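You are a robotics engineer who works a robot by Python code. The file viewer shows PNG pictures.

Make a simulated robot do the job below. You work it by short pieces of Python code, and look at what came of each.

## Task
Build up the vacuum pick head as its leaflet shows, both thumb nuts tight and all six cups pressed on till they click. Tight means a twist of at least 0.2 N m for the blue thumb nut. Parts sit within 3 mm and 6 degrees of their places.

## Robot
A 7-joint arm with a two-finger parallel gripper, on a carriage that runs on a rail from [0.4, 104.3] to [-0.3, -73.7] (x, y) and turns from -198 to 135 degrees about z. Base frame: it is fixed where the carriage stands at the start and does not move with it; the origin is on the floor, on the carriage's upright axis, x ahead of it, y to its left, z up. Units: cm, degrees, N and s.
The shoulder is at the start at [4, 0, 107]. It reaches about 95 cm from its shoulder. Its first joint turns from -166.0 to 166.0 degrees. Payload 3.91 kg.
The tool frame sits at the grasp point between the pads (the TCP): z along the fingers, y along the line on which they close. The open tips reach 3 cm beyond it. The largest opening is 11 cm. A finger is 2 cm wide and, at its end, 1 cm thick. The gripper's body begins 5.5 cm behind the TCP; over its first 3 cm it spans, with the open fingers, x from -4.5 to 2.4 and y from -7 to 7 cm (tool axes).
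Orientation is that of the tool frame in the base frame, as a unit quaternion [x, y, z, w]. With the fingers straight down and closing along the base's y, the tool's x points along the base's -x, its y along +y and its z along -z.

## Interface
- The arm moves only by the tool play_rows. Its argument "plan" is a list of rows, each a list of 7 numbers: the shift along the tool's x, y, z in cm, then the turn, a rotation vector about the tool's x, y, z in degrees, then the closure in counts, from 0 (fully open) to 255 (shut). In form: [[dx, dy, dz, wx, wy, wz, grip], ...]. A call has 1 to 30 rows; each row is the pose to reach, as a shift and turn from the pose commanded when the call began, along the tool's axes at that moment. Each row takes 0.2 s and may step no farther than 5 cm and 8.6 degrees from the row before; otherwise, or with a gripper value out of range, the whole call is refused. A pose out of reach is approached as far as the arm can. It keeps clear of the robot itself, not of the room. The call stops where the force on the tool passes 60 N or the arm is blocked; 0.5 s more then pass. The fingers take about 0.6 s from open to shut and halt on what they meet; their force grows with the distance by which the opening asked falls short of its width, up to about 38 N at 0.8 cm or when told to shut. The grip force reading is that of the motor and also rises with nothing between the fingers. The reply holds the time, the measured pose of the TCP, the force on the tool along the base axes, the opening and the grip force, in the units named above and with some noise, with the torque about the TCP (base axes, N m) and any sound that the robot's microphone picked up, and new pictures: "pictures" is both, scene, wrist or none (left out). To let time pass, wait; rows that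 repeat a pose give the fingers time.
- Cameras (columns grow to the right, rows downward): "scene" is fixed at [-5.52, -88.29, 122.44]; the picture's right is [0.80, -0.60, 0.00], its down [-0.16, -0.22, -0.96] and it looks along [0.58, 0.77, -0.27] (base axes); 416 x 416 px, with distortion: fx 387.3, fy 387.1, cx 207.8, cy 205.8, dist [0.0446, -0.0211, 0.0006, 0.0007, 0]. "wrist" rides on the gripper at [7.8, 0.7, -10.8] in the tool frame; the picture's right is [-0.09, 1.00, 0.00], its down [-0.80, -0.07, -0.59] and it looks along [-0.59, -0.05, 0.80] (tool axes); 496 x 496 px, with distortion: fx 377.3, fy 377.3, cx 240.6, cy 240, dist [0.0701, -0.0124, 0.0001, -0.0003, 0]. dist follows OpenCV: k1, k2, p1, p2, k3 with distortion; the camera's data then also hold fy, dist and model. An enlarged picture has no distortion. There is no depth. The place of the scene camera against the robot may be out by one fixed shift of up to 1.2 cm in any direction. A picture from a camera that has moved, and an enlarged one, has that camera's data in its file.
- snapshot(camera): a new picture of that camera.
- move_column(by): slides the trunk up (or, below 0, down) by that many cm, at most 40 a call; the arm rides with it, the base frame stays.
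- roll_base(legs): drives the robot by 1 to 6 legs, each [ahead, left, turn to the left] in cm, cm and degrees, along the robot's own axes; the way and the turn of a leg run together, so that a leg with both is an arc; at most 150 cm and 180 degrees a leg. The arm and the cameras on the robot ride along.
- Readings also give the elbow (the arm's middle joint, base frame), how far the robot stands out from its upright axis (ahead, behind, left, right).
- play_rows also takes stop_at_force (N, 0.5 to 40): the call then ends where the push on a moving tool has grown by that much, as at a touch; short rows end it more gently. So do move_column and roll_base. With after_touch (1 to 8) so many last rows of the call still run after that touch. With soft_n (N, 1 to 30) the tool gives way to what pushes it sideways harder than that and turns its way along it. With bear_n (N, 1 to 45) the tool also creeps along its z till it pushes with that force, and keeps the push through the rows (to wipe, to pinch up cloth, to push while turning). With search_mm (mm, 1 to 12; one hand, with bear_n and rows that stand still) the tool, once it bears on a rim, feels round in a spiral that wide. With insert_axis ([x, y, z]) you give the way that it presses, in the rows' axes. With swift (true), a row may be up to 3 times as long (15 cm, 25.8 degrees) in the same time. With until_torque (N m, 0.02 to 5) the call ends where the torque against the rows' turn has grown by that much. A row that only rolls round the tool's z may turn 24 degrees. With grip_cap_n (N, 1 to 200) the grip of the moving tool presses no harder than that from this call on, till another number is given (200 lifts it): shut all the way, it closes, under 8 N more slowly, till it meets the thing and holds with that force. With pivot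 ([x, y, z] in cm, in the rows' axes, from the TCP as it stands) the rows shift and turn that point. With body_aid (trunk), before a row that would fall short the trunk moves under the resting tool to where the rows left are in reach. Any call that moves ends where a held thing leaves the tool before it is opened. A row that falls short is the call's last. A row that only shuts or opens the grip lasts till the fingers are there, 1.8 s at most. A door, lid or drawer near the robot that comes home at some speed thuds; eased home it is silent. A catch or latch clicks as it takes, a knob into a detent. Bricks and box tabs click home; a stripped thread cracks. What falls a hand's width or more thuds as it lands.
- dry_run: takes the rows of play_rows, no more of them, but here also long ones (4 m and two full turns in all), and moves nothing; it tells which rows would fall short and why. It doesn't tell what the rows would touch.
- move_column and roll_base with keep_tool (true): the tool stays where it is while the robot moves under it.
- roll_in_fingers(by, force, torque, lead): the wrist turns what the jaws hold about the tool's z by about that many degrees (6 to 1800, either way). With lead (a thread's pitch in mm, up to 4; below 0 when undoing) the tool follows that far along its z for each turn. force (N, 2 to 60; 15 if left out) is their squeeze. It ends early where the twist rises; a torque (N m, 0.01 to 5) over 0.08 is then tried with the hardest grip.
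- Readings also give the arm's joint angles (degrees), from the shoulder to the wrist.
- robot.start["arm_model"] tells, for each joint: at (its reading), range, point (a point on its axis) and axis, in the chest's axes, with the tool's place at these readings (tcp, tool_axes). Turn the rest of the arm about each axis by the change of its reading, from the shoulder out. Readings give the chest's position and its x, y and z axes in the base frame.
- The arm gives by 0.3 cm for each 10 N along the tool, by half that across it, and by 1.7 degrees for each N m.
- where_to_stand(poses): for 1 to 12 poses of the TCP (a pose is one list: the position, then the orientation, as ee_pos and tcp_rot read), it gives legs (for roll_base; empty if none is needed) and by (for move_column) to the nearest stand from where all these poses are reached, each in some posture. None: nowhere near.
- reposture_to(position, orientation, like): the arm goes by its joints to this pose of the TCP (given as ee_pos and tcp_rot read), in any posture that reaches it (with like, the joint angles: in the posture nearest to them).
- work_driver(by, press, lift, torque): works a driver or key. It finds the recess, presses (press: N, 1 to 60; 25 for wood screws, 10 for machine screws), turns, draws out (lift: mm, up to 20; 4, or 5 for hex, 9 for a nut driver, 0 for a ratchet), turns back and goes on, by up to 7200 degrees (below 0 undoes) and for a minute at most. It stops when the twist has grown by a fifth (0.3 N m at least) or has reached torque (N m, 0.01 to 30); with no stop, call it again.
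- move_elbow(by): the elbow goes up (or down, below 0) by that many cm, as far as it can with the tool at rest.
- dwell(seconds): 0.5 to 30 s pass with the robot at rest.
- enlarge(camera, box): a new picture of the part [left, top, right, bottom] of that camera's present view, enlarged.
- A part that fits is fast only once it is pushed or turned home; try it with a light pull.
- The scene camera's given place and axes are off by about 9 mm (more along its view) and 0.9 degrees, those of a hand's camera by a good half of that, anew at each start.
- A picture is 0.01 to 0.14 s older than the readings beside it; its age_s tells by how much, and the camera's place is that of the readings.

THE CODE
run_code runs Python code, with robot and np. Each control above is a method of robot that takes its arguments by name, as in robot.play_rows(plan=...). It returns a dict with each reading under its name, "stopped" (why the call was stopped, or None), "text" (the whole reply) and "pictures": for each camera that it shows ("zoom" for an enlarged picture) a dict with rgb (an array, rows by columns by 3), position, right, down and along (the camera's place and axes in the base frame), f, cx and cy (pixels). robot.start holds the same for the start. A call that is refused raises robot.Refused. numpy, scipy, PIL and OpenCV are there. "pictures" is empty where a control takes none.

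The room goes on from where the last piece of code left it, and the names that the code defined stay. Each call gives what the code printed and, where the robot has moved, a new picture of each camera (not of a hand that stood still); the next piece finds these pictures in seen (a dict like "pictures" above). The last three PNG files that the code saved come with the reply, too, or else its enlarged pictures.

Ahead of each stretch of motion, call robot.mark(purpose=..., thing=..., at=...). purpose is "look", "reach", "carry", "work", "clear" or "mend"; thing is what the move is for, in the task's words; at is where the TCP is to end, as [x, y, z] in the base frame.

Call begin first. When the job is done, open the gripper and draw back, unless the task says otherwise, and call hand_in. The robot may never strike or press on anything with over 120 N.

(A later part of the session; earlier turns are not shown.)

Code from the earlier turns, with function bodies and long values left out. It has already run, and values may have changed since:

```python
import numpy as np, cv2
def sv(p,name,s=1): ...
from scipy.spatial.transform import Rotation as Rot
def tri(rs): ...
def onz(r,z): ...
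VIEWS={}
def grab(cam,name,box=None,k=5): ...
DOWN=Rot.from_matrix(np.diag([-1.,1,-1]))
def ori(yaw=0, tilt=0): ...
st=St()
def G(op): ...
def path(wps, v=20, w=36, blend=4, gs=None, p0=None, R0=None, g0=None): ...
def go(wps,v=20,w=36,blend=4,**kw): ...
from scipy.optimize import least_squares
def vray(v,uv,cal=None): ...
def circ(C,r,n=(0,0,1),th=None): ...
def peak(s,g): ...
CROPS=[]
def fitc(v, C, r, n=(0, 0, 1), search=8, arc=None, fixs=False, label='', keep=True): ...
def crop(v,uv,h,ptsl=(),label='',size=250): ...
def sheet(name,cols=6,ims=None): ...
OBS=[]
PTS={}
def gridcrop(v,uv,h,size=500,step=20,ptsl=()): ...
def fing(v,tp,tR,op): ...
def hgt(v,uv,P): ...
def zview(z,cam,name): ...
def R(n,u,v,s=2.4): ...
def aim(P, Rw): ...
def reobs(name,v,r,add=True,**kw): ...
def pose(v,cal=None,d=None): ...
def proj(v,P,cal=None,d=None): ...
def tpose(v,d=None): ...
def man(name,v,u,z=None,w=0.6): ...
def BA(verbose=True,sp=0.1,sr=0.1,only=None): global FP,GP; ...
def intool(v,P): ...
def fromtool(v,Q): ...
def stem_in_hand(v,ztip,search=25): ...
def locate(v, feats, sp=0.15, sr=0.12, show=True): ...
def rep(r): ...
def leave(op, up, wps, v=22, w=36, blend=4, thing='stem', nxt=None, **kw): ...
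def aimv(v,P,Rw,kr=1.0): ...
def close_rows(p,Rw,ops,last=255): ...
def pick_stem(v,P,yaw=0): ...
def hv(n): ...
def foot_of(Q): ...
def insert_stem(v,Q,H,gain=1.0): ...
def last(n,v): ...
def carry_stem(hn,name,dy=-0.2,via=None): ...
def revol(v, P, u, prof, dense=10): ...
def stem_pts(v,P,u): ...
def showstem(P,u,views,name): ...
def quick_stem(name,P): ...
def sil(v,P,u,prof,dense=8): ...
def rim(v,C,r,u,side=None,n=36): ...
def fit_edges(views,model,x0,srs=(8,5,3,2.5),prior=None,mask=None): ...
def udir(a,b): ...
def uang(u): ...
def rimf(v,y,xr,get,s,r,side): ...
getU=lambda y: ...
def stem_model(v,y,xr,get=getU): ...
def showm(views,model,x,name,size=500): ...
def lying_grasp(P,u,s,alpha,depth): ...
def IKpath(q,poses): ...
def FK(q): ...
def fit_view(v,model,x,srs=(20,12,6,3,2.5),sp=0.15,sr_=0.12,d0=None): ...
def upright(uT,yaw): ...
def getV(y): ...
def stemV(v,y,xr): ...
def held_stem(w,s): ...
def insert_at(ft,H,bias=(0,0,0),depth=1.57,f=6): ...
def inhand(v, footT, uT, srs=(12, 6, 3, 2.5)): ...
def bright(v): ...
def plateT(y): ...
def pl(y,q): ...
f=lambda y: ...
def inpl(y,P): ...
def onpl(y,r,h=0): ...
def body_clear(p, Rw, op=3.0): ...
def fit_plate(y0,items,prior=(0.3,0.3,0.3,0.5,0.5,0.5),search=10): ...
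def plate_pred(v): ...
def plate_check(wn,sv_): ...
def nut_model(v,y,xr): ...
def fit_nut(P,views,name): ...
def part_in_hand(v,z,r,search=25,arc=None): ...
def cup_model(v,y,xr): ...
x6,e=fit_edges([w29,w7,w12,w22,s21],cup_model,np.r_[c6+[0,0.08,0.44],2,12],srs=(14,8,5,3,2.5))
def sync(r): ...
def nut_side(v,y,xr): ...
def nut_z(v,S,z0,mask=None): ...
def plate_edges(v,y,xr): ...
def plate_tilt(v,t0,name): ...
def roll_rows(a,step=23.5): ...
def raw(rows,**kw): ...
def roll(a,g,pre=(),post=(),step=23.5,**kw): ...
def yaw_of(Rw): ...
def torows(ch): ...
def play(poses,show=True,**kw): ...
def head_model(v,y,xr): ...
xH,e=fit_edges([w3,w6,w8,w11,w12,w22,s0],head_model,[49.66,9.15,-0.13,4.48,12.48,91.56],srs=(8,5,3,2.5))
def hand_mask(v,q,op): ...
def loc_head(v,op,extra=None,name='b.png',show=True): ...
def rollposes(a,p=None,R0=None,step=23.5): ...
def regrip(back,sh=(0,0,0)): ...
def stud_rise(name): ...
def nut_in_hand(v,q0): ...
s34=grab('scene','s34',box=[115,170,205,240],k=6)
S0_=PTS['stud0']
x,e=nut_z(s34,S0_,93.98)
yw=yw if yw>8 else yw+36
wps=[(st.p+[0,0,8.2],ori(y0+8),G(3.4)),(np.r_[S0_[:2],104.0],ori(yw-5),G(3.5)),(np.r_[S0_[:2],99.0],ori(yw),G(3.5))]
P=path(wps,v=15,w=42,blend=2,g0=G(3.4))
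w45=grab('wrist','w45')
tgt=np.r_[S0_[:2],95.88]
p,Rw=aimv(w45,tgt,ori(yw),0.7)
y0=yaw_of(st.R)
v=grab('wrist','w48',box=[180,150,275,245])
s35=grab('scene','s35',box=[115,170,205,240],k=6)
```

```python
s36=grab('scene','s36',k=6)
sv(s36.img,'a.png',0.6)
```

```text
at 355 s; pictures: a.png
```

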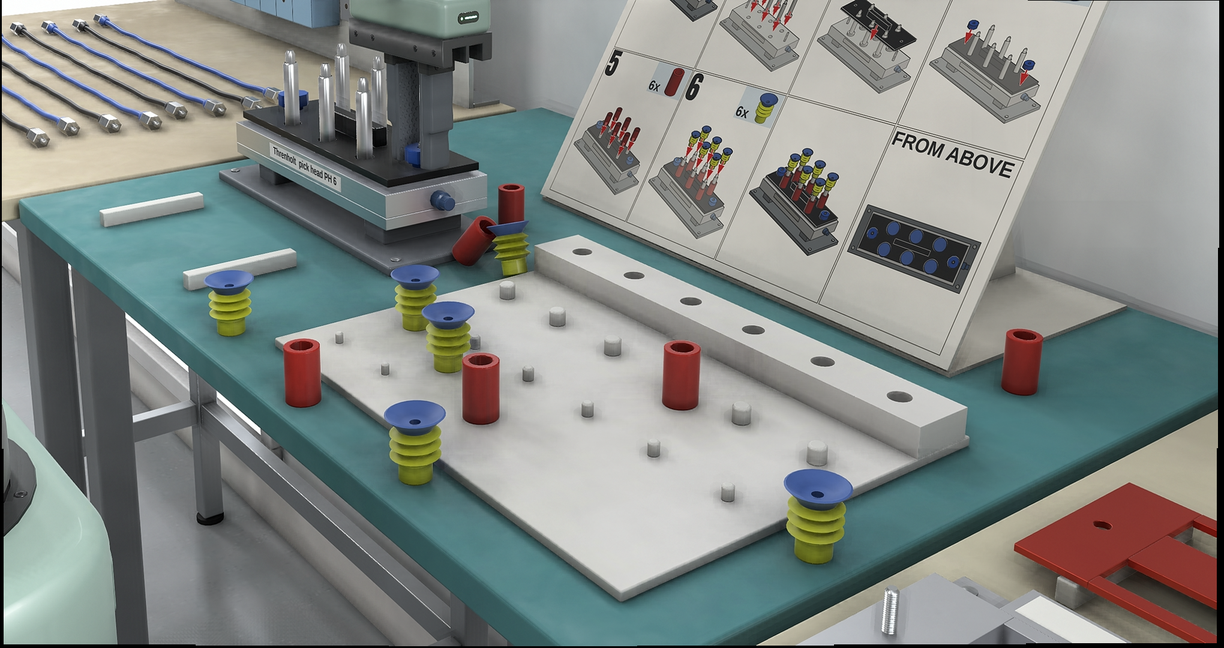

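```python
from PIL import Image
ims=[]
for nm in ['w7','w8','w12','w22','w24','w29','w30','w45','s0','s14','s21','s36']:
    v=VIEWS[nm]; q=proj(v,[51,-7.5,88]); 
    d=np.linalg.norm(pose(v)[0]-np.array([51,-7.5,88])); Rr=v.f*4.5/d
    M=np.array([[200/Rr,0,200-q[0]*200/Rr],[0,200/Rr,200-q[1]*200/Rr]])
    im=cv2.warpAffine(v.img,M,(400,400),flags=cv2.INTER_CUBIC); cv2.putText(im,nm,(5,20),0,0.7,(255,255,0),2); ims.append(im)
Image.fromarray(np.vstack([np.hstack(ims[i:i+4]) for i in range(0,12,4)])).save('a.png')
```

```text
at 355 s; pictures: a.png
```

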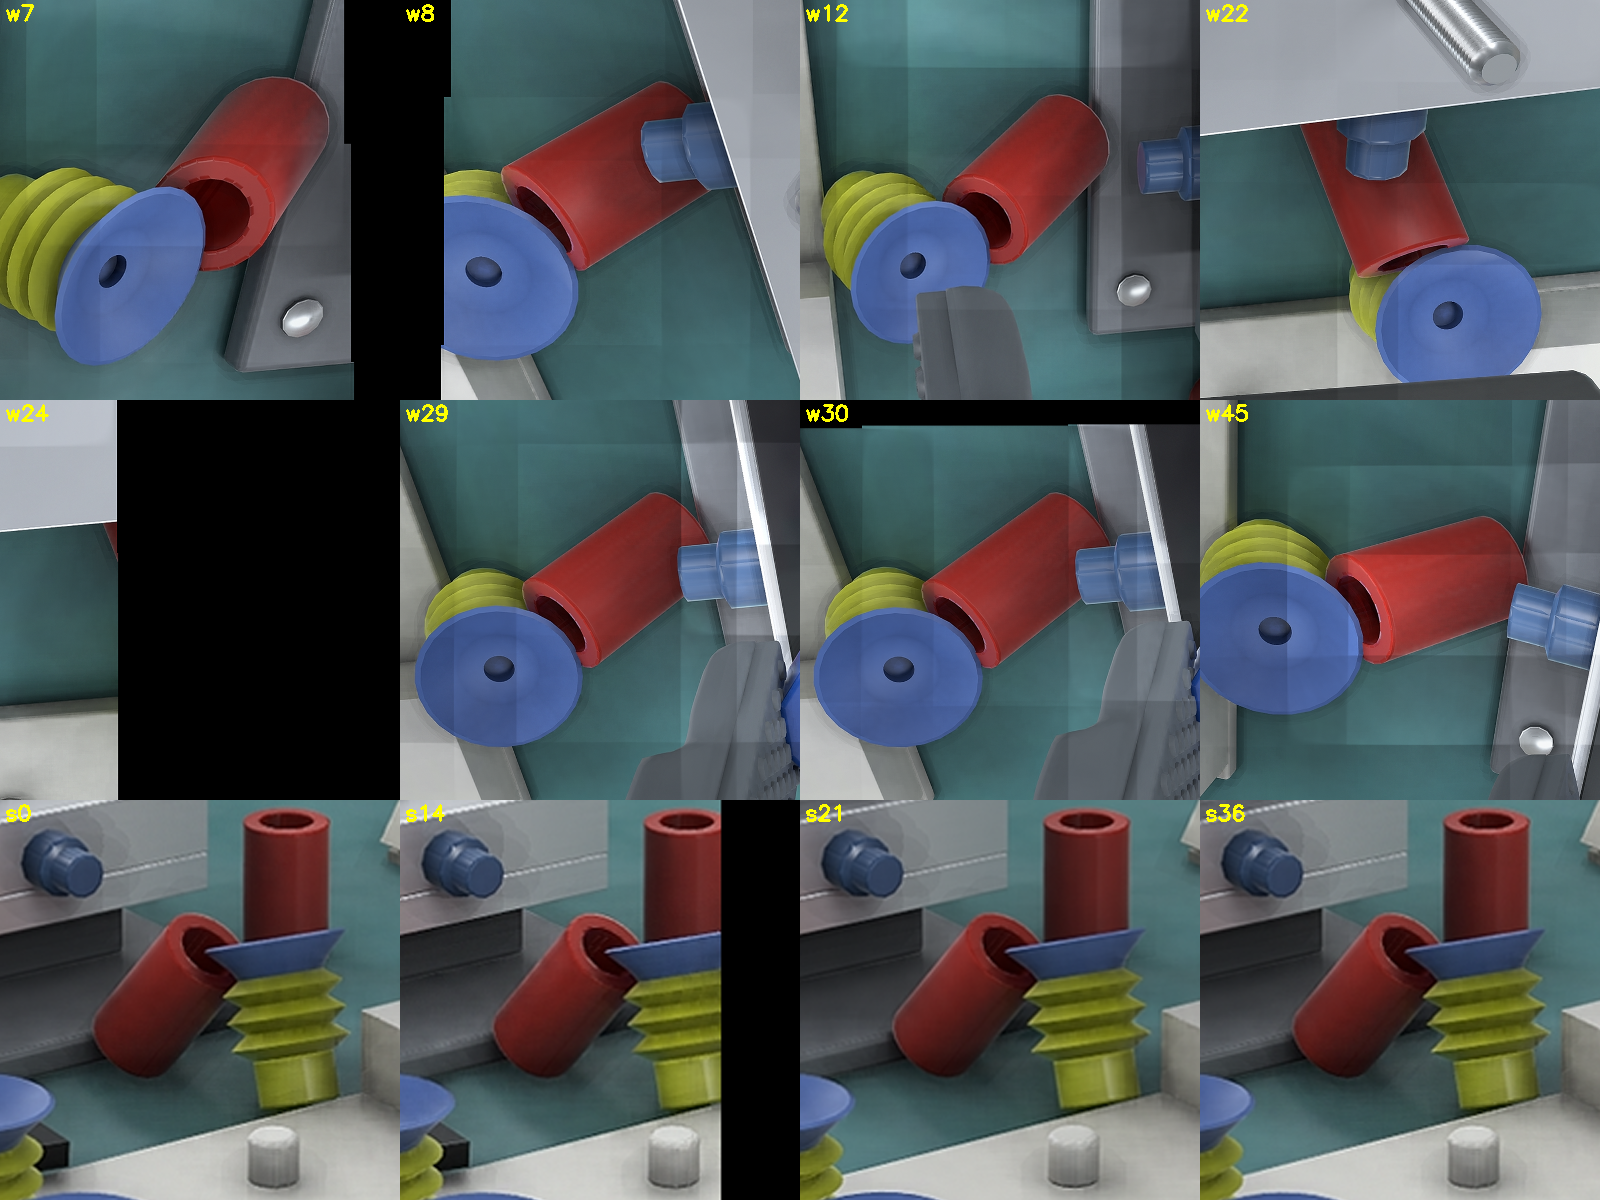

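```python
print(x6)
def sl_model(v,y,xr):
    P,u=getV(y); L=[rimf(v,y,xr,getV,0,0.66,1)]
    X,T=sil(v,P,u,[(-3.3,-0.1,1.0,1.0)]); L.append((X,T))
    L.append(rimf(v,y,xr,getV,-0.03,1.0,1))
    return np.vstack([l[0] for l in L]),np.vstack([l[1] for l in L])
def uv_of(nm,px,py,i):
    v=VIEWS[nm]; q=proj(v,[51,-7.5,88]); d=np.linalg.norm(pose(v)[0]-np.array([51,-7.5,88])); Rr=v.f*4.5/d
    return np.array([(px-(i%4)*400-200)*Rr/200+q[0],(py-(i//4)*400-200)*Rr/200+q[1]])
top,e=tri([vray(VIEWS['w7'],uv_of('w7',217,212,0)),vray(VIEWS['w12'],uv_of('w12',985,218,2)),vray(VIEWS['s36'],uv_of('s36',1407,950,11)),vray(VIEWS['w45'],uv_of('w45',1355,609,7))]); print(top,e)
bot,e=tri([vray(VIEWS['w7'],uv_of('w7',280,120,0)),vray(VIEWS['w12'],uv_of('w12',1075,128,2)),vray(VIEWS['s36'],uv_of('s36',1332,1040,11))]); print(bot,e)
print((top-bot), np.linalg.norm(top-bot))
```

```text
[51.72 -9.35 89.78  3.16 20.5 ]
[50.81 -7.96 89.41] [0.09, 0.03, 0.07, 0.06]
[50.13 -5.73 86.69] [0.11, 0.08, 0.18]
[ 0.68 -2.22  2.71] 3.5735548164640982
at 355 s; pictures: none, as the robot has not moved
```

```python
u=(top-bot); x0=np.r_[top,np.degrees(np.arctan2(u[0],u[2])),np.degrees(np.arctan2(u[1],u[2]))]
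vs=[VIEWS[n] for n in ['w7','w8','w12','w29','w45','s36']]
xs6,e=fit_edges(vs,sl_model,x0,srs=(14,10,6,4,3)); print(xs6,e,getV(xs6))
showm(vs,sl_model,xs6,'a.png')
for nm,uv,z in [('sl1',(302,344),89.5),('sl2',(480,359),90.1),('sl3',(681,347),90.1),('sl4',(511,187),89.5),('sl5',(1024,334),89.5)]:
    C=onz(vray(s36,np.array(uv)/0.6),z); uu,rr,e=fitc(s36,C,0.66,label=nm); print(nm,onz(vray(s36,uu),z),rr,e,PTS.get(nm))
sheet('b.png')
```

```text
[ 50.85  -7.97  89.34  15.   -39.41] 0.5186372593706743 (array([50.85, -7.97, 89.34]), array([ 0.2 , -0.62,  0.76]))
sl1 [ 30.02 -19.06  89.5 ] 0.6634778375846547 0.10065021939704799 [ 30.01 -19.08  89.5 ]
sl2 [ 36.55 -27.79  90.1 ] 0.6696906719408904 0.1471810932213763 [ 43.08 -35.07  90.11]
sl3 [ 46.83 -33.05  90.1 ] 0.6622568367369686 0.10290351684827678 [ 46.82 -33.06  90.11]
sl4 [57.59 -1.69 89.5 ] 0.6488970955030815 0.08060427446776844 [57.57 -1.71 89.5 ]
sl5 [ 65.53 -42.67  89.5 ] 0.6550355992121042 0.08945502287919146 None
at 355 s; pictures: a.png, b.png
```

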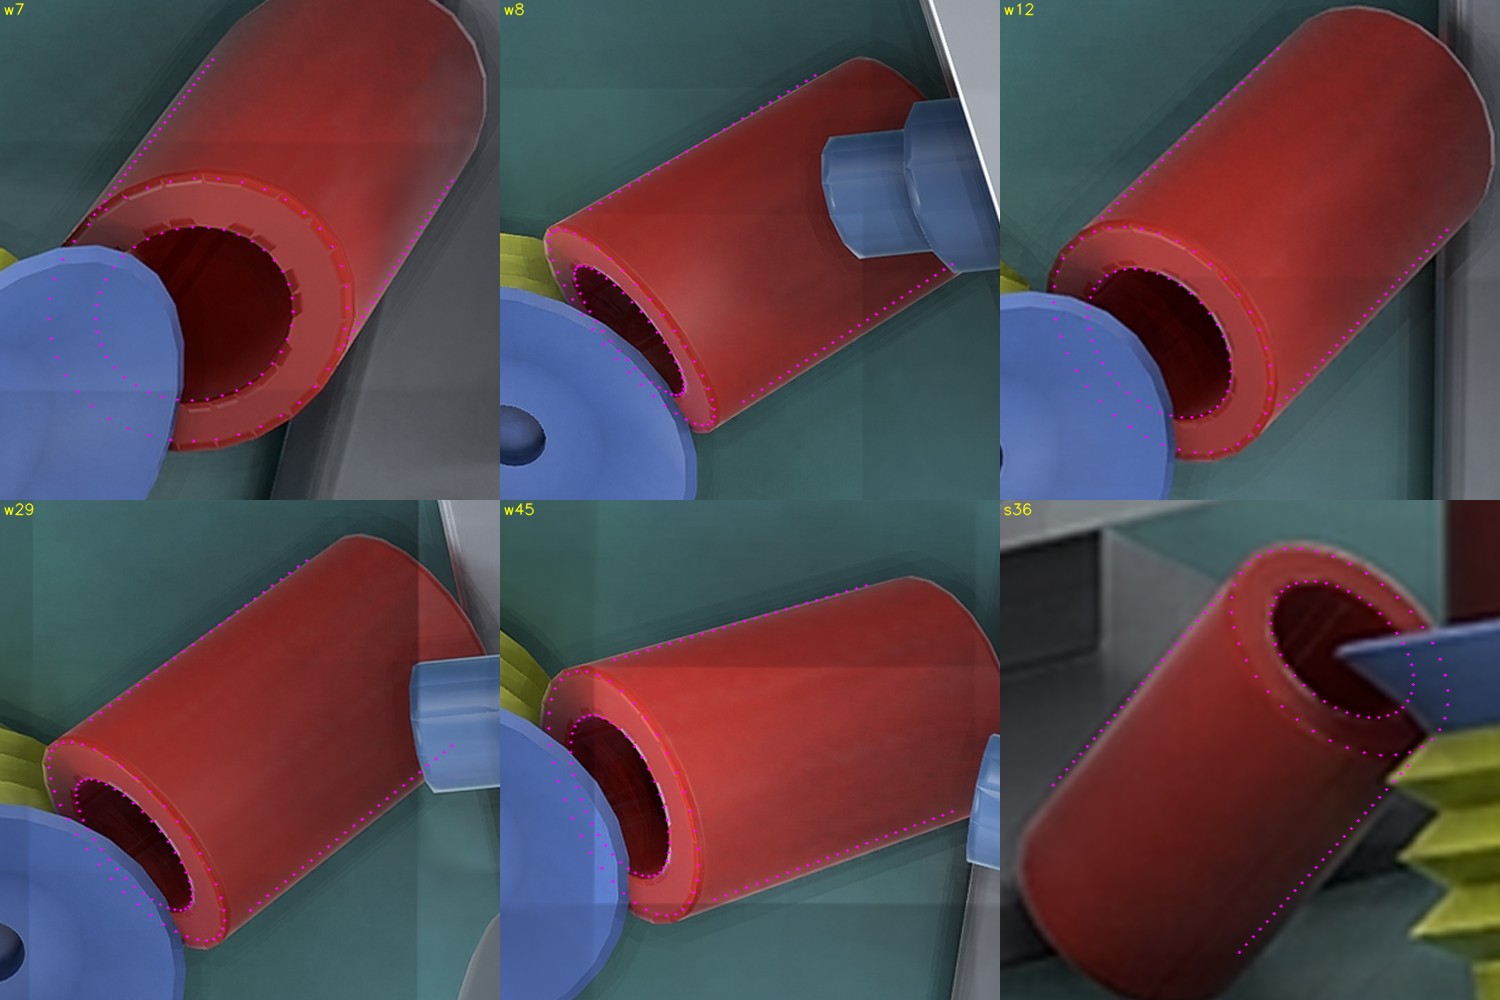

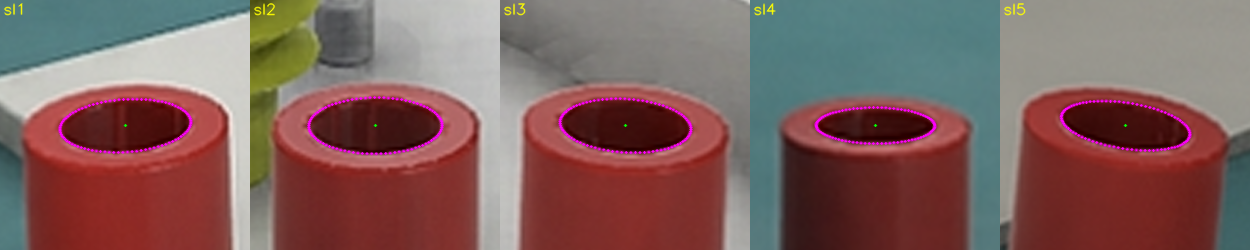

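```python
PTS['sl2']=np.array([36.55,-27.78,90.1]); OBS[:]=[o for o in OBS if o[0]!='sl2']
PTS['sl5']=np.array([65.53,-42.67,89.5])
ims=[]
for nm in ['w20','w28','w34','w38','w40','w44','w45','s36']:
    v=VIEWS[nm]
    best=None
    for i in range(6):
        P=PTS['H%d'%i]+[0,0,6.3]; q=proj(v,P)
        if 100<q[0]<v.img.shape[1]-100 and 100<q[1]<v.img.shape[0]-100: 
            best=(P,q); break
    if best is None: continue
    P,q=best; d=np.linalg.norm(pose(v)[0]-P); Rr=v.f*1.6/d
    M=np.array([[200/Rr,0,200-q[0]*200/Rr],[0,200/Rr,200-q[1]*200/Rr]])
    im=cv2.warpAffine(v.img,M,(400,400),flags=cv2.INTER_CUBIC); cv2.putText(im,nm,(5,20),0,0.7,(255,255,0),2); ims.append(im)
sheet('a.png',4,ims)
for uv,z in [((948,373),86.15),((1126,308),86.3),((543,198),86.15)]: print(onz(vray(s36,np.array(uv)/0.6),z))
c=onz(vray(s36,np.array((948,373))/0.6),86.15)
o,d=vray(s36,np.array((1110,0))/0.6); print(o+d*(c[1]-o[1])/d[1])
```

```text
[ 63.66 -38.96  86.15]
[ 81.93 -39.8   86.3 ]
[64.21  2.8  86.15]
[ 76.76 -38.96 107.99]
at 355 s; pictures: a.png
```

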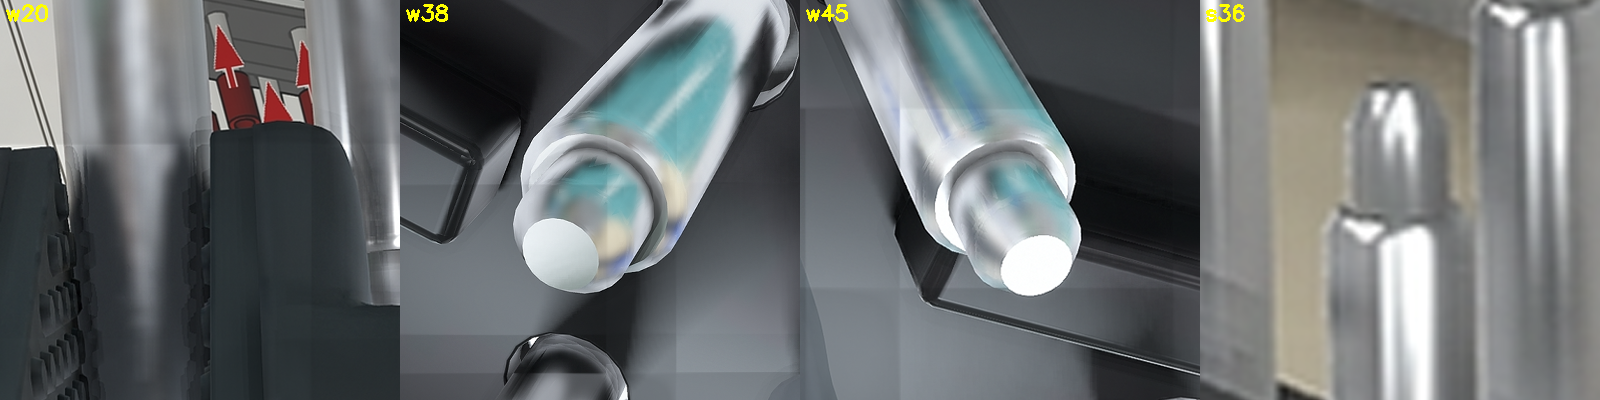

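```python
R0=ori(0,0)
gp=PTS['sl4']+[0,0,1.2]
print([body_clear(p,R0,3.6) for p in (gp,gp+[0,0,4],np.array([52,-2,99.5]))])
robot.mark(purpose='clear',thing='blue thumb nut',at=[49.5,-1.5,99.6])
play([(st.p,st.R,G(3.4))],show=False)
P=path([(st.p+[0,0,4.2],st.R,G(3.4)),(gp+[0,0,8.5],R0,G(3.6)),(gp,R0,G(3.6))],v=16,blend=2.5)
print(min(body_clear(p,r,3.6) for p,r,g in P), len(P))
robot.mark(purpose='reach',thing='red sleeve',at=list(map(float,gp)))
play(P)
w49=grab('wrist','w49'); sv(w49.img,'a.png',0.5)
```

```text
[np.float64(1.72), np.float64(2.91), np.float64(1.25)]
0.93 10
t 357.6 cmd [57.57 -1.71 90.7 ] meas [57.55 -1.67 90.57] ee [57.41, -1.81, 90.41] drot [ 0.35 -0.12 -0.9 ] F [0.8, 0.2, 0.0] M [0.01, 0.0, 0.01] open 3.57 0.1 q [-18.6, 44.3, 8.7, 87.3, -7.7, 48.7, 30.8] None
at 358 s; pictures: scene, wrist, a.png
```

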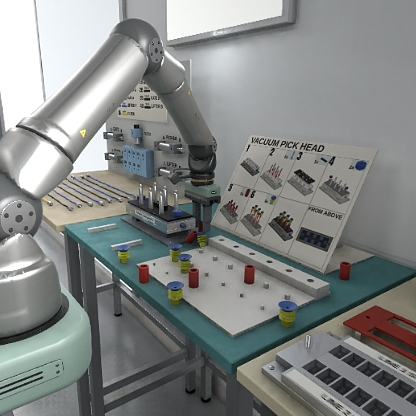

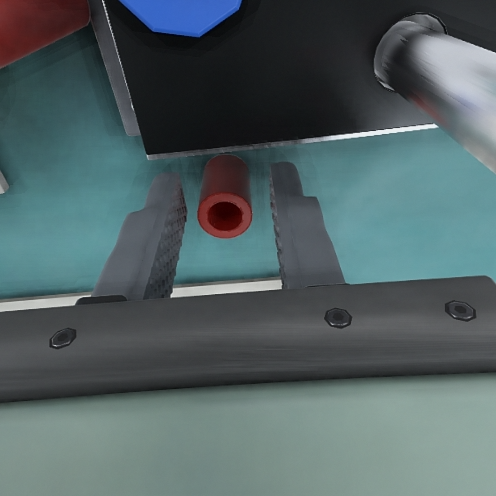

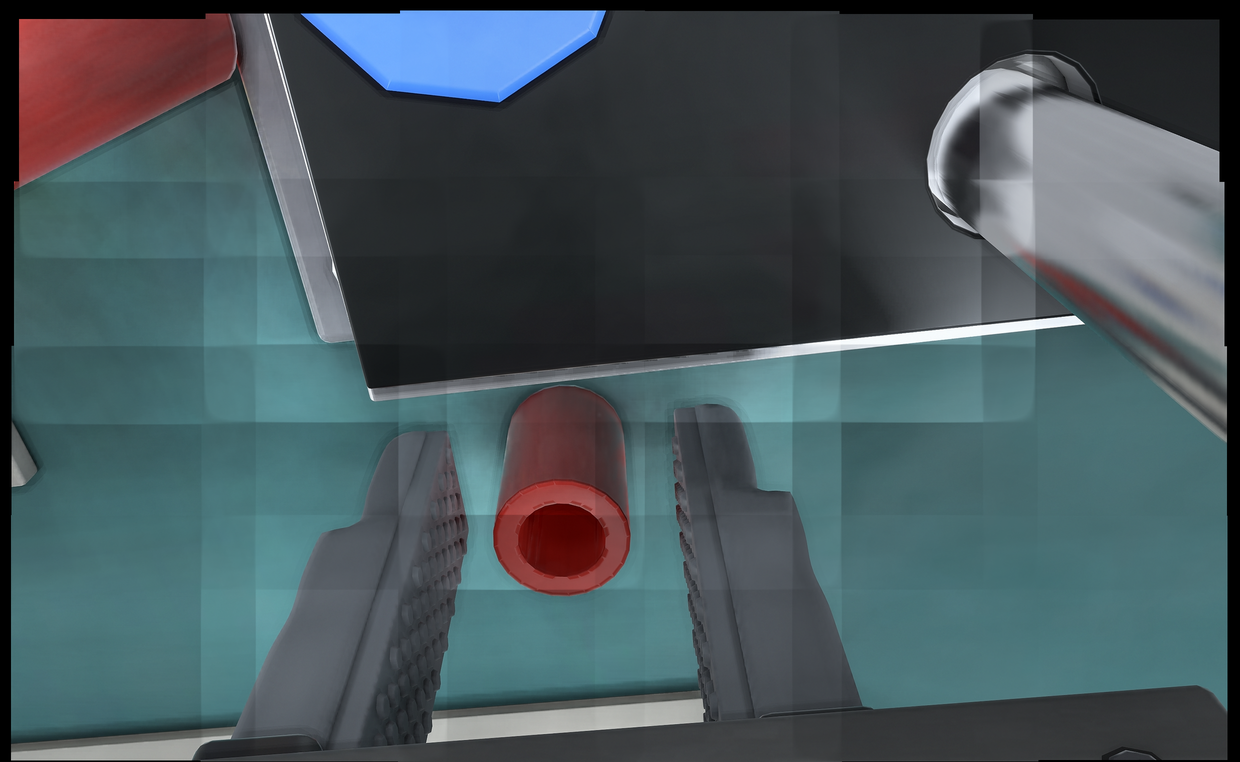

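```python
zt=intool(w49,PTS['sl4'])[2]; print('z top in tool',zt, tpose(w49)[0])
Q=part_in_hand(w49,zt,0.66)
robot.mark(purpose='reach',thing='red sleeve',at=list(map(float,st.p)))
play(close_rows(st.p,st.R,[2.7,2.2],last=G(1.5)))
w50=grab('wrist','w50',box=[150,130,300,280]); Q=part_in_hand(w50,zt,0.66); sheet('b.png')
```

```text
z top in tool 1.0678410431686818 [57.55 -1.67 90.57]
in hand [-0.11 -0.05  1.07] 0.662 0.24
t 358.5 cmd [57.57 -1.71 90.7 ] meas [57.54 -1.65 90.57] ee [57.4, -1.8, 90.41] drot [ 0.36 -0.13 -0.9 ] F [0.9, -0.4, 0.7] M [0.02, 0.01, 0.0] open 1.92 18.3 q [-18.7, 44.3, 8.7, 87.3, -7.7, 48.7, 30.8] ['mean force: [0.08, -0.01, 0.23]']
in hand [-0.13  0.    1.07] 0.661 0.33
at 359 s; pictures: scene, wrist, b.png
```

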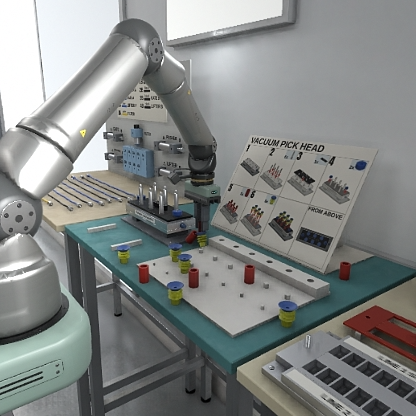

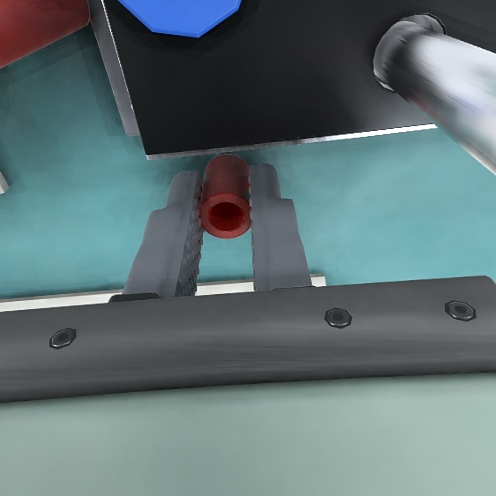

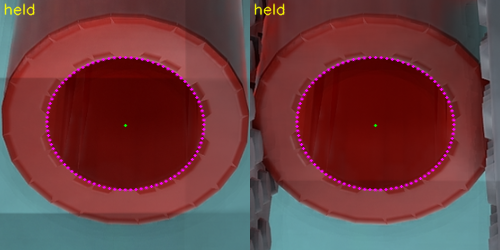

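```python
def hover_sl(i,Qb,Rw,via=None,gap=0.6,v=20,thing='red sleeve'):
    T=PTS.get('T%d'%i,PTS['H%d'%i]+[0,0,7.25]); p=T+[0,0,gap]-Rw.apply(Qb)
    wps=(via or [])+[(p+[0,0,1.2],Rw),(p,Rw)]
    robot.mark(purpose='carry',thing=thing,at=list(map(float,p)))
    return go(wps,v=v,blend=3)
Qb=Q+[0,0,3.4]
hover_sl(3,Qb,R0,via=[(np.array([57.3,-1.5,105.3]),R0)])
w51=grab('wrist','w51'); loc_head(w51,2.0,name='a.png')
```

```text
t 360.7 cmd [ 51.91   3.14 103.89] meas [ 51.82   2.9  103.95] ee [51.68, 2.96, 103.76] drot [ 0.32 -0.07 -0.88] F [0.6, -0.1, 0.6] M [0.02, 0.0, 0.02] open 1.92 18.0 q [-23.7, 30.6, 10.6, 88.1, -5.9, 61.6, 36.4] None
Traceback (most recent call last):
  File "code110", line 8, in <module>
    w51=grab('wrist','w51'); loc_head(w51,2.0,name='a.png')
                             ~~~~~~~~^^^^^^^^^^^^^^^^^^^^^^
  File "code89", line 14, in loc_head
    fit_view(v,lambda v,a,b:(X,Tg),None,srs=(16,10,6,3,2.5))
    ~~~~~~~~^^^^^^^^^^^^^^^^^^^^^^^^^^^^^^^^^^^^^^^^^^^^^^^^
  File "code41", line 5, in fit_view
    dd,b=peak(*edges(v,q,N,sr)); w=np.clip(b/25,0,1); E=q+N*dd[:,None]
               ~~~~~^^^^^^^^^^
  File "code12", line 21, in edges
    I=cv2.remap(sm(v),xy[...,0].astype(np.float32),xy[...,1].astype(np.float32),cv2.INTER_LINEAR)
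cv2.error: OpenCV(4.12.0) /io/opencv/modules/imgproc/src/imgwarp.cpp:1703: error: (-215:Assertion failed) !_map1.empty() in function 'remap'
at 361 s; pictures: scene, wrist, 1226_zoom.png, 1227_zoom.png, 1228_zoom.png
```

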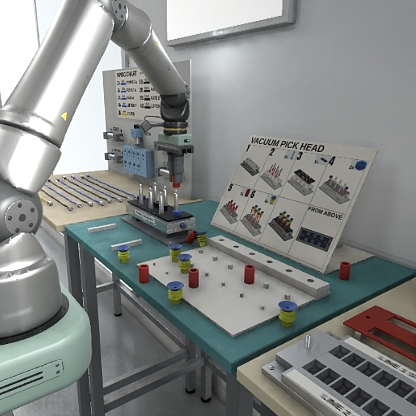

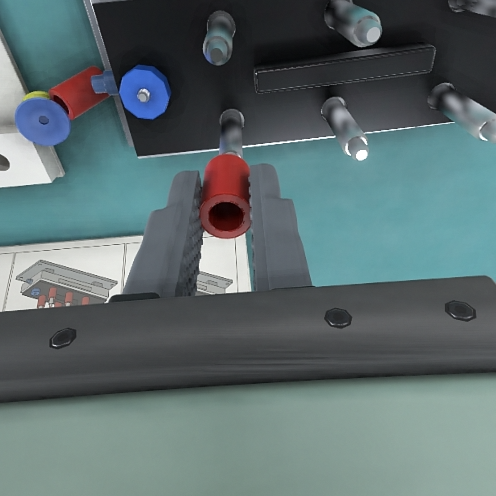

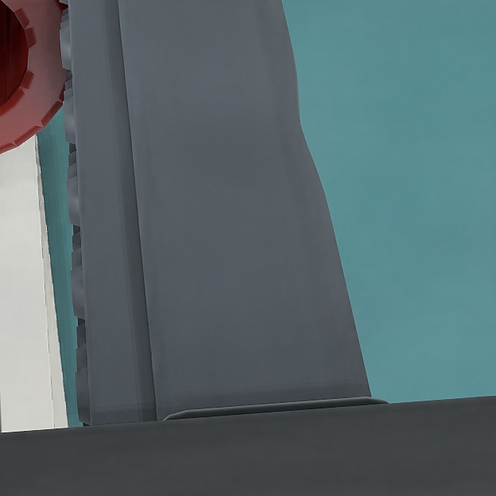

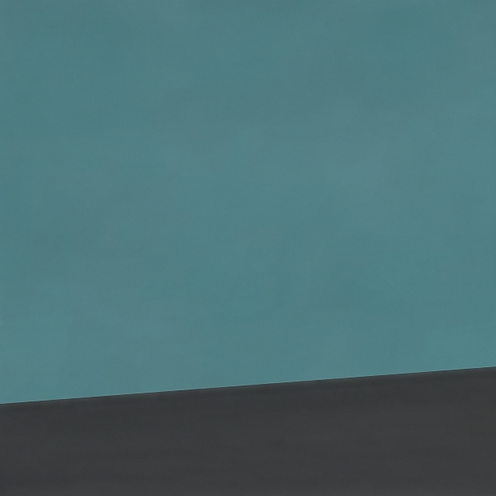

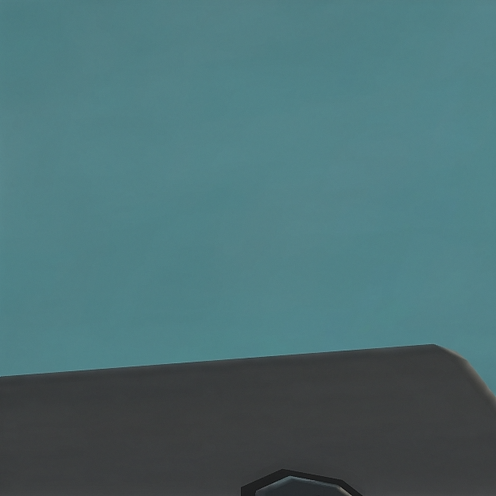

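```python
w51=VIEWS['w51']; w51.d=np.zeros(6)
for i in range(6): PTS['T%d'%i]=np.r_[PTS['H%d'%i][:2],98.82]
CROPS.clear()
locate(w51,[('T%d'%i,0.25) for i in (0,1,4,5)]+[('stud0',0.198),('cup6h',0.3)]); sheet('b.png')
im=w51.img.copy()
def drawc(im,v,C,r,n=(0,0,1),col=(255,0,255),step=2):
    for q in proj(v,circ(C,r,n))[::step]: cv2.circle(im,(int(q[0]*8),int(q[1]*8)),10,col,-1,cv2.LINE_AA,3)
for i in range(6):
    T=PTS['T%d'%i]; drawc(im,w51,T,0.25); drawc(im,w51,T-[0,0,1.25],0.6); drawc(im,w51,np.r_[T[:2],92.54],0.7,col=(0,255,0))
sv(im[:1250,500:],'a.png',0.75)
```

```text
skip T1 0.292 0.67
skip stud0 0.246 1.31
skip cup6h 0.312 1.13
w51 d [ 0.07  0.08  0.07 -0.02  0.02  0.37] true [ 51.89   2.98 104.01] rot [ 0.3  -0.05 -0.51] T0[-0.2  0.2] T4[ 0.2 -0.3]
at 361 s; pictures: b.png, a.png
```

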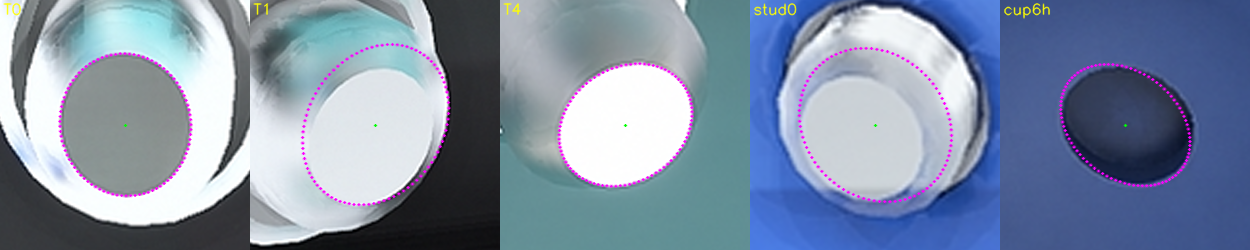

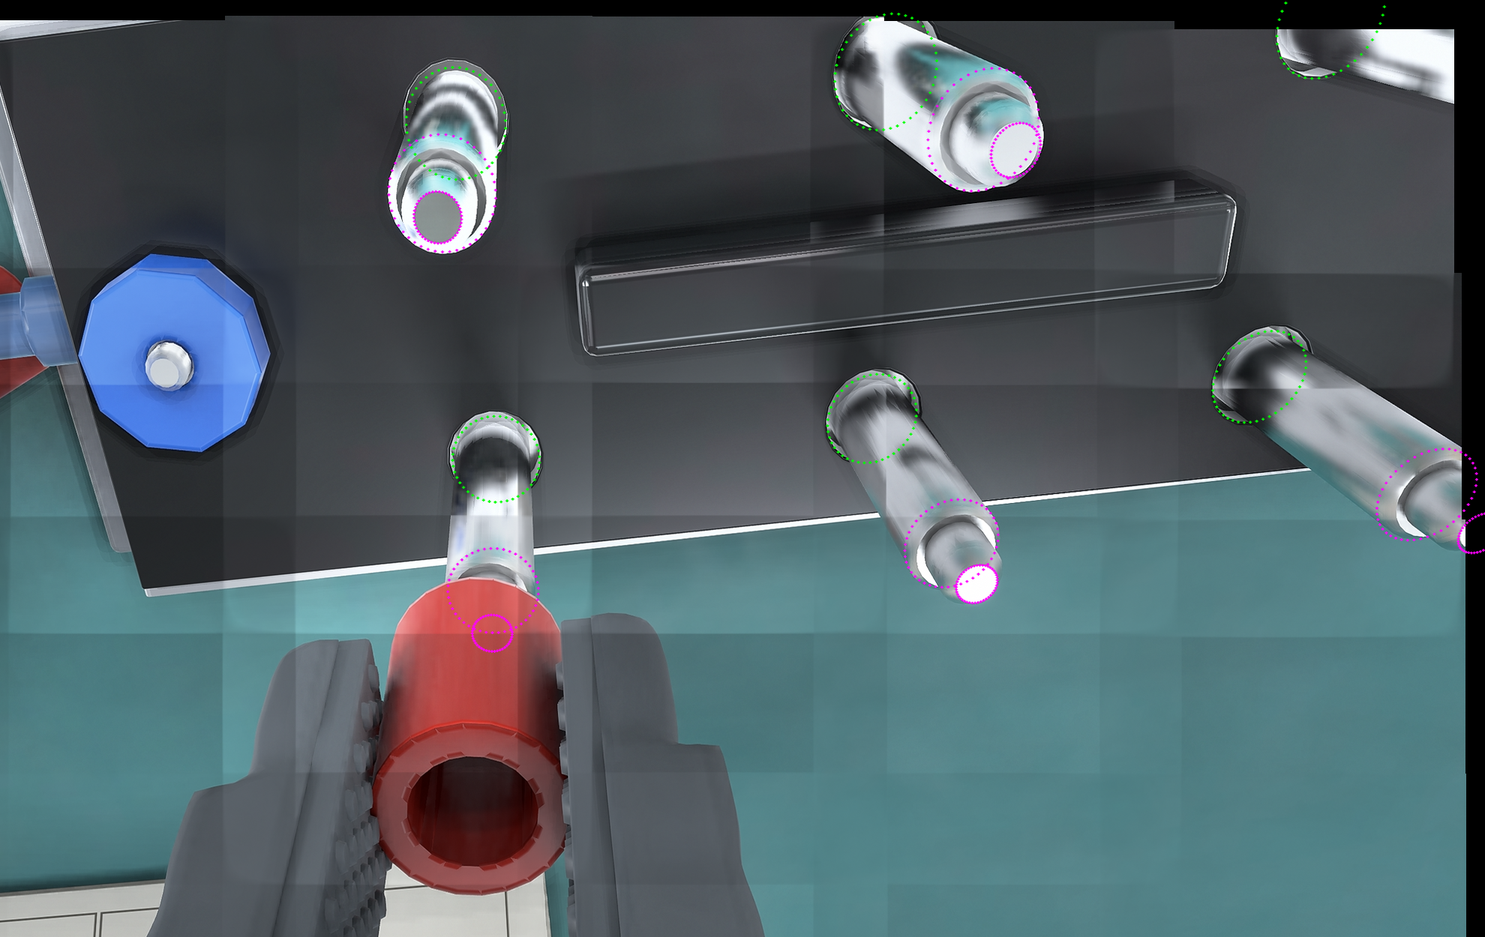

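```python
print(xH)
for uv in [(143,588),(1300,467),(0,85)]:
    print(onz(vray(w51,np.array(uv)/0.75+[500,0]),92.54))
for uv in [(584,272),(590,351),(1226,283),(1233,200)]:
    print(onz(vray(w51,np.array(uv)/0.75+[500,0]),94.04))
print(fromtool(w51,Qb))
```

```text
[49.66  9.16 -0.16  4.5  12.51 91.56]
[53.57 -3.08 92.54]
[53.61 16.11 92.54]
[46.07 -3.05 92.54]
[49.03  4.75 94.04]
[50.1   4.75 94.04]
[50.16 13.71 94.04]
[49.08 13.6  94.04]
[52.03  3.   99.55]
at 361 s; pictures: none, as the robot has not moved
```

```python
def plate_m(v,y,xr):
    X=[];Tg=[]
    for sx in (-1,1):
        for t in np.linspace(-12,12,70): X.append([sx*y[3],t,0]); Tg.append([0,1,0])
        for t in np.linspace(-3.7,3.7,30): X.append([t,sx*y[4],0]); Tg.append([1,0,0])
    Rz=Rot.from_euler('z',y[2],degrees=True); return np.array([y[0],y[1],y[5]])+Rz.apply(np.array(X,float)),Rz.apply(np.array(Tg,float))
def stem_m(i,tip=True,zlo=93.2):
    def m(v,y,xr):
        B=np.r_[PTS['H%d'%i][:2]+y[3:5],92.54]; T=y[:3]; u=(T-B)/np.linalg.norm(T-B)
        X,Tg=sil(v,T,u,[(zlo-98.8,-1.3,0.595,0.595)],dense=10)
        if tip:
            C=circ(T,0.25,u)[::2]; X=np.vstack([X,C]); Tg=np.vstack([Tg,np.cross(u,C-T)])
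        return X,Tg
    return m
ims=[]
for i in (0,1,4):
    m=stem_m(i); y,e=fit_edges([w51],m,np.r_[PTS['T%d'%i],0,0],srs=(7,5,3,2.5),prior=[1,1,0.005,0.02,0.02]); print(i,np.round(y,3).tolist(),e)
    ims.append(crop(w51,proj(w51,y[:3]-[0,0,1]),130,[proj(w51,m(w51,y,y)[0]),proj(w51,circ(y[:3]-[0,0,1.12],0.5))[::2]],str(i),500))
m=stem_m(3,False); y,e=fit_edges([w51],m,np.r_[PTS['T3'],0,0],srs=(7,5,3,2.5),prior=[0.01,1,0.005,0.02,0.02]); print(np.round(y,3).tolist(),e)
ims.append(crop(w51,proj(w51,y[:3]-[0,0,1.5]),130,[proj(w51,m(w51,y,y)[0]),proj(w51,circ(y[:3]-[0,0,1.12],0.5))[::2]],'3',500))
sheet('a.png',2,ims)
```

```text
0 [47.233, 3.152, 98.82, -0.062, 0.011] 0.22759733726927603
1 [47.241, 9.122, 98.821, -0.078, -0.142] 0.19094590240368625
4 [52.058, 9.143, 98.82, 0.093, 0.037] 0.14175072984846224
[52.043, 3.098, 98.82, -0.163, -0.031] 0.13732999833636986
at 361 s; pictures: a.png
```

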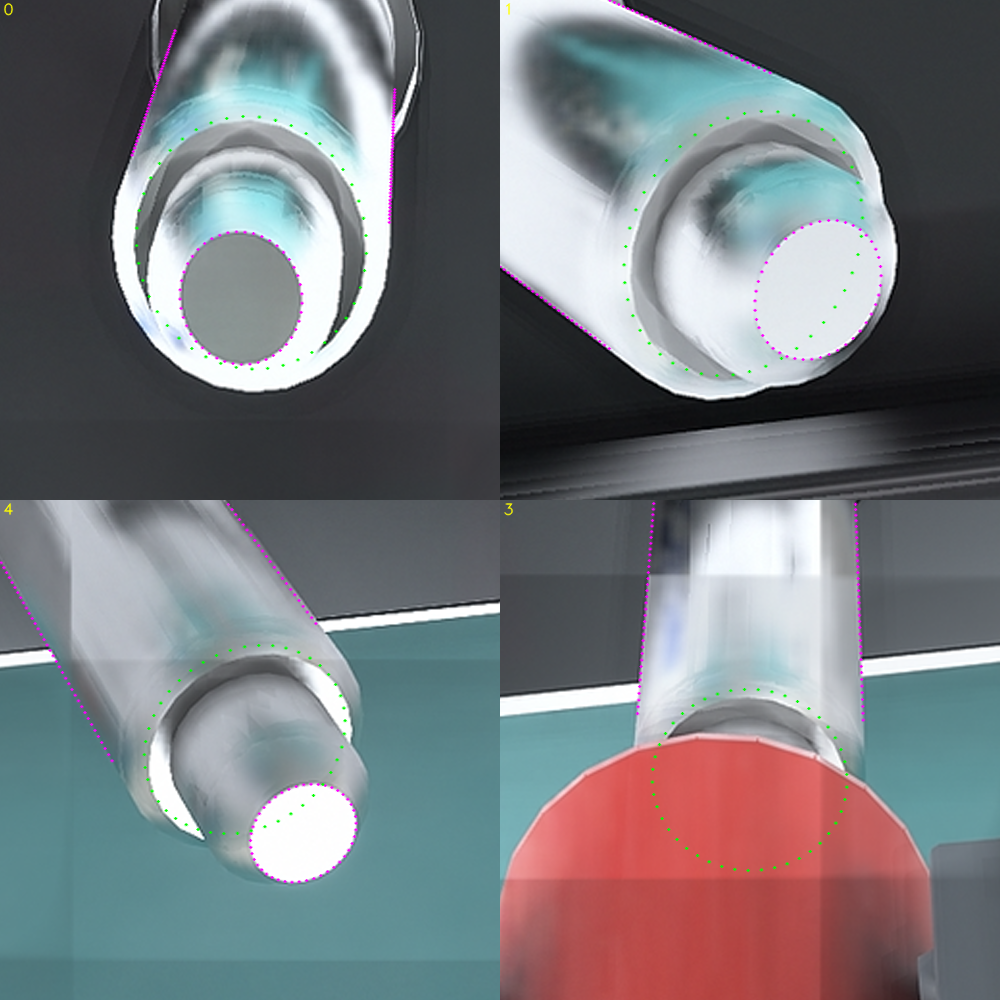

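```python
PTS['T3']=np.array([52.04,3.10,98.82]); PTS['T1']=np.array([47.24,9.125,98.82])
def slide(v,Qb,T,bias=(0,0,0),zend=92.62,f=6):
    b=fromtool(v,Qb); e=T-b+bias; e[2]=0; p=st.p+e; tot=b[2]-zend; z0=st.mp[2]; sh=b[2]-97.7
    dzs=[0.1,0.4]+list(np.arange(0.8,sh-0.2,0.4))+[sh,sh+0.3]+list(np.arange(sh+0.7,tot-0.3,0.5))+[tot-0.1,tot]
    robot.mark(purpose='carry',thing='red sleeve',at=list(map(float,p-[0,0,tot])))
    r=play([(p+[0,0,-dz],st.R,st.g) for dz in dzs],stop_at_force=f); print('corr',e,'bottom z',b[2]-(z0-st.mp[2])); return r
r=slide(w51,Qb,PTS['T3'])
```

```text
t 362.8 cmd [ 51.93   3.24 102.17] meas [ 52.08   3.37 102.17] ee [51.81, 3.32, 102.25] drot [ 0.34 -0.18 -0.82] F [-0.9, 1.3, -0.8] M [-0.04, 0.0, 0.01] open 1.92 17.8 q [-24.2, 31.9, 10.4, 88.7, -6.1, 59.6, 36.9] ["stopped in row 8: the force on the tool changed by as much as was asked; the commanded pose now lies on the row's line, as far along as the tool got"]
corr [0.01 0.1  0.  ] bottom z 97.7716614084437
at 363 s; pictures: scene, wrist
```

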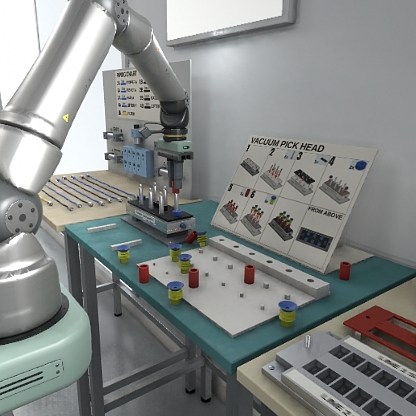

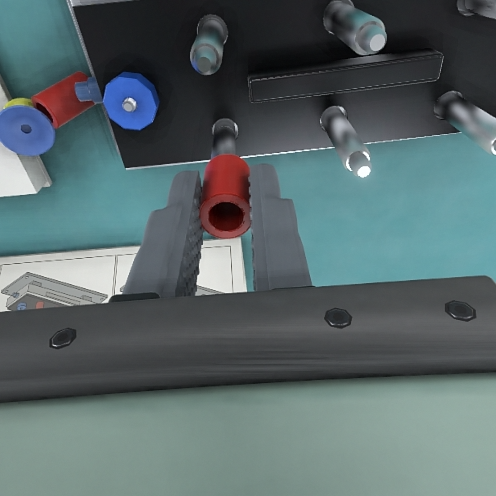

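```python
def fit_tip(v,name,r=0.25,search=30):
    # brightness-robust: edge fit with fixed scale first
    u,rr,e=fitc(v,PTS[name],r,search=search,fixs=True,label=name); return u,e
def loc_tips(v,names,search=26,sp=0.15,sr=0.15):
    v.d=np.zeros(6); U=[]
    for ft in names:
        n,rad=(ft,0.25) if isinstance(ft,str) else ft; q=proj(v,PTS[n])
        if not(60<q[0]<v.img.shape[1]-70 and 60<q[1]<v.img.shape[0]-60): continue
        u,rr,e=fitc(v,PTS[n],rad,search=search,fixs=True,label=n)
        if e<0.6: U.append((n,u))
        else: print('skip',n,round(e,2))
    f=lambda d: np.r_[np.concatenate([(proj(v,PTS[n],None,d)-u)/1.0 for n,u in U]),d[:3]/sp,d[3:]/sr]
    s=least_squares(f,np.zeros(6),loss='soft_l1',f_scale=2); v.d=s.x; v.U=U
    print(v.name,'d',v.d,'true',tpose(v)[0],'rot',(tpose(v)[1]*DOWN.inv()).as_rotvec(degrees=True),' '.join('%s%s'%(n,np.round(proj(v,PTS[n])-u,1)) for n,u in U))
w52=grab('wrist','w52'); CROPS.clear()
loc_tips(w52,['T0','T1','T4',('stud0',0.198)])
Q2=part_in_hand(w52,zt,0.66); print('bottom',fromtool(w52,Qb),PTS['T3']); sheet('b.png')
m=stem_m(3,False); y,e=fit_edges([w52],m,np.r_[PTS['T3'],0,0],srs=(7,5,3,2.5),prior=[0.01,1,0.005,0.02,0.02]); print(np.round(y,3).tolist(),e)
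sv(w52.img[300:1300,700:1700],'a.png',0.8)
```

```text
skip T0 0.69
skip T1 1.48
w52 d [-0.12 -0.01  0.06 -0.05 -0.01  0.07] true [ 51.96   3.36 102.23] rot [ 0.29 -0.19 -0.75] T4[ 0.1 -0.1] stud0[-0.1  0.1]
in hand [-0.13 -0.    1.07] 0.662 0.31
bottom [52.11  3.38 97.76] [52.04  3.1  98.82]
[52.039, 3.12, 98.82, -0.106, -0.008] 0.11833243548834056
at 363 s; pictures: b.png, a.png
```

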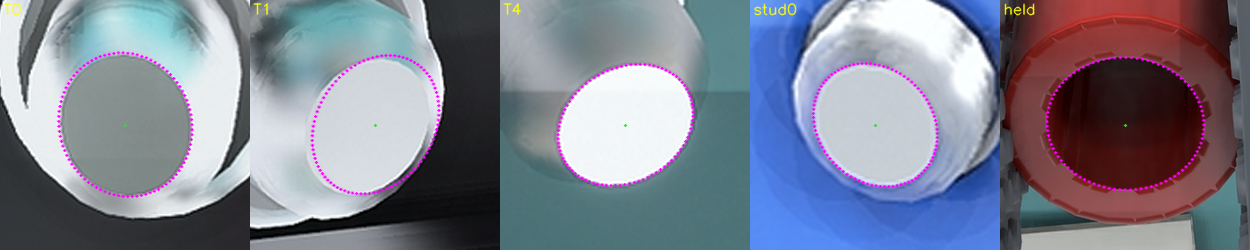

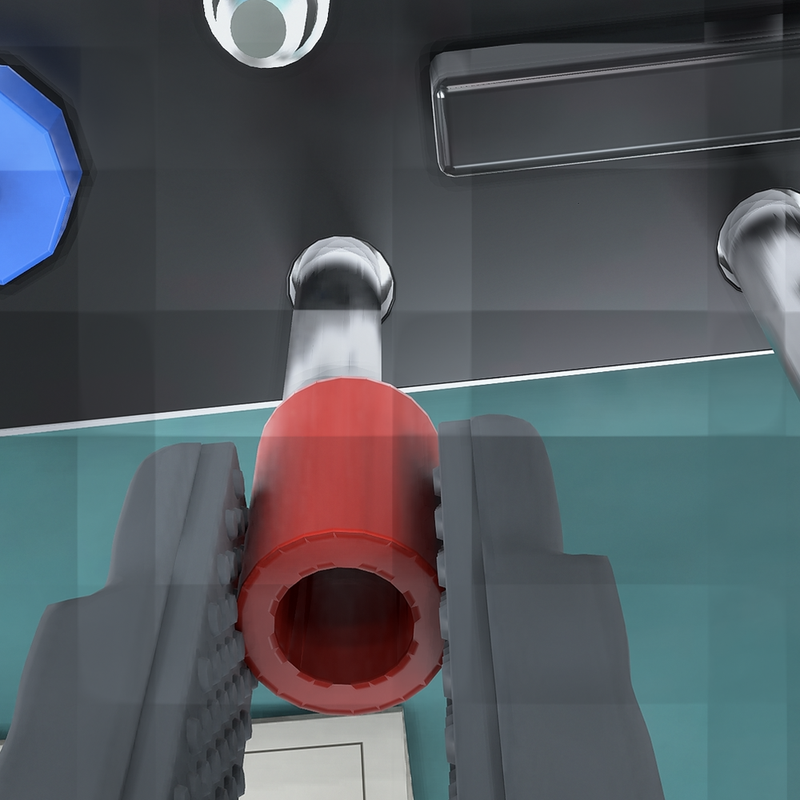

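```python
def slide2(v,Qb,T,bias=(0,0,0),zend=92.62,f=7):
    b=fromtool(v,Qb); e=T-b+bias; e[2]=0; p=st.p+e; tot=b[2]-zend; z0=st.mp[2]
    dzs=[-0.05,0.05,0.25,0.55]+list(np.arange(0.95,tot-0.3,0.5))+[tot-0.1,tot]
    robot.mark(purpose='carry',thing='red sleeve',at=list(map(float,p-[0,0,tot])))
    r=play([(p+[0,0,-dz],st.R,st.g) for dz in dzs],stop_at_force=f); print('corr',e,'bottom z',b[2]-(z0-st.mp[2])); return r
r=slide2(w52,Qb,np.array([52.04,3.12,98.82]))
```

```text
t 366.0 cmd [51.86  2.98 97.03] meas [52.01  2.89 97.14] ee [51.82, 2.98, 97.18] drot [ 0.34 -0.16 -0.89] F [-0.9, -0.9, -0.1] M [0.01, 0.0, 0.01] open 1.92 18.5 q [-24.3, 35.2, 9.8, 92.0, -6.8, 53.0, 37.1] None
corr [-0.07 -0.26  0.  ] bottom z 92.72536118777036
at 366 s; pictures: scene, wrist
```

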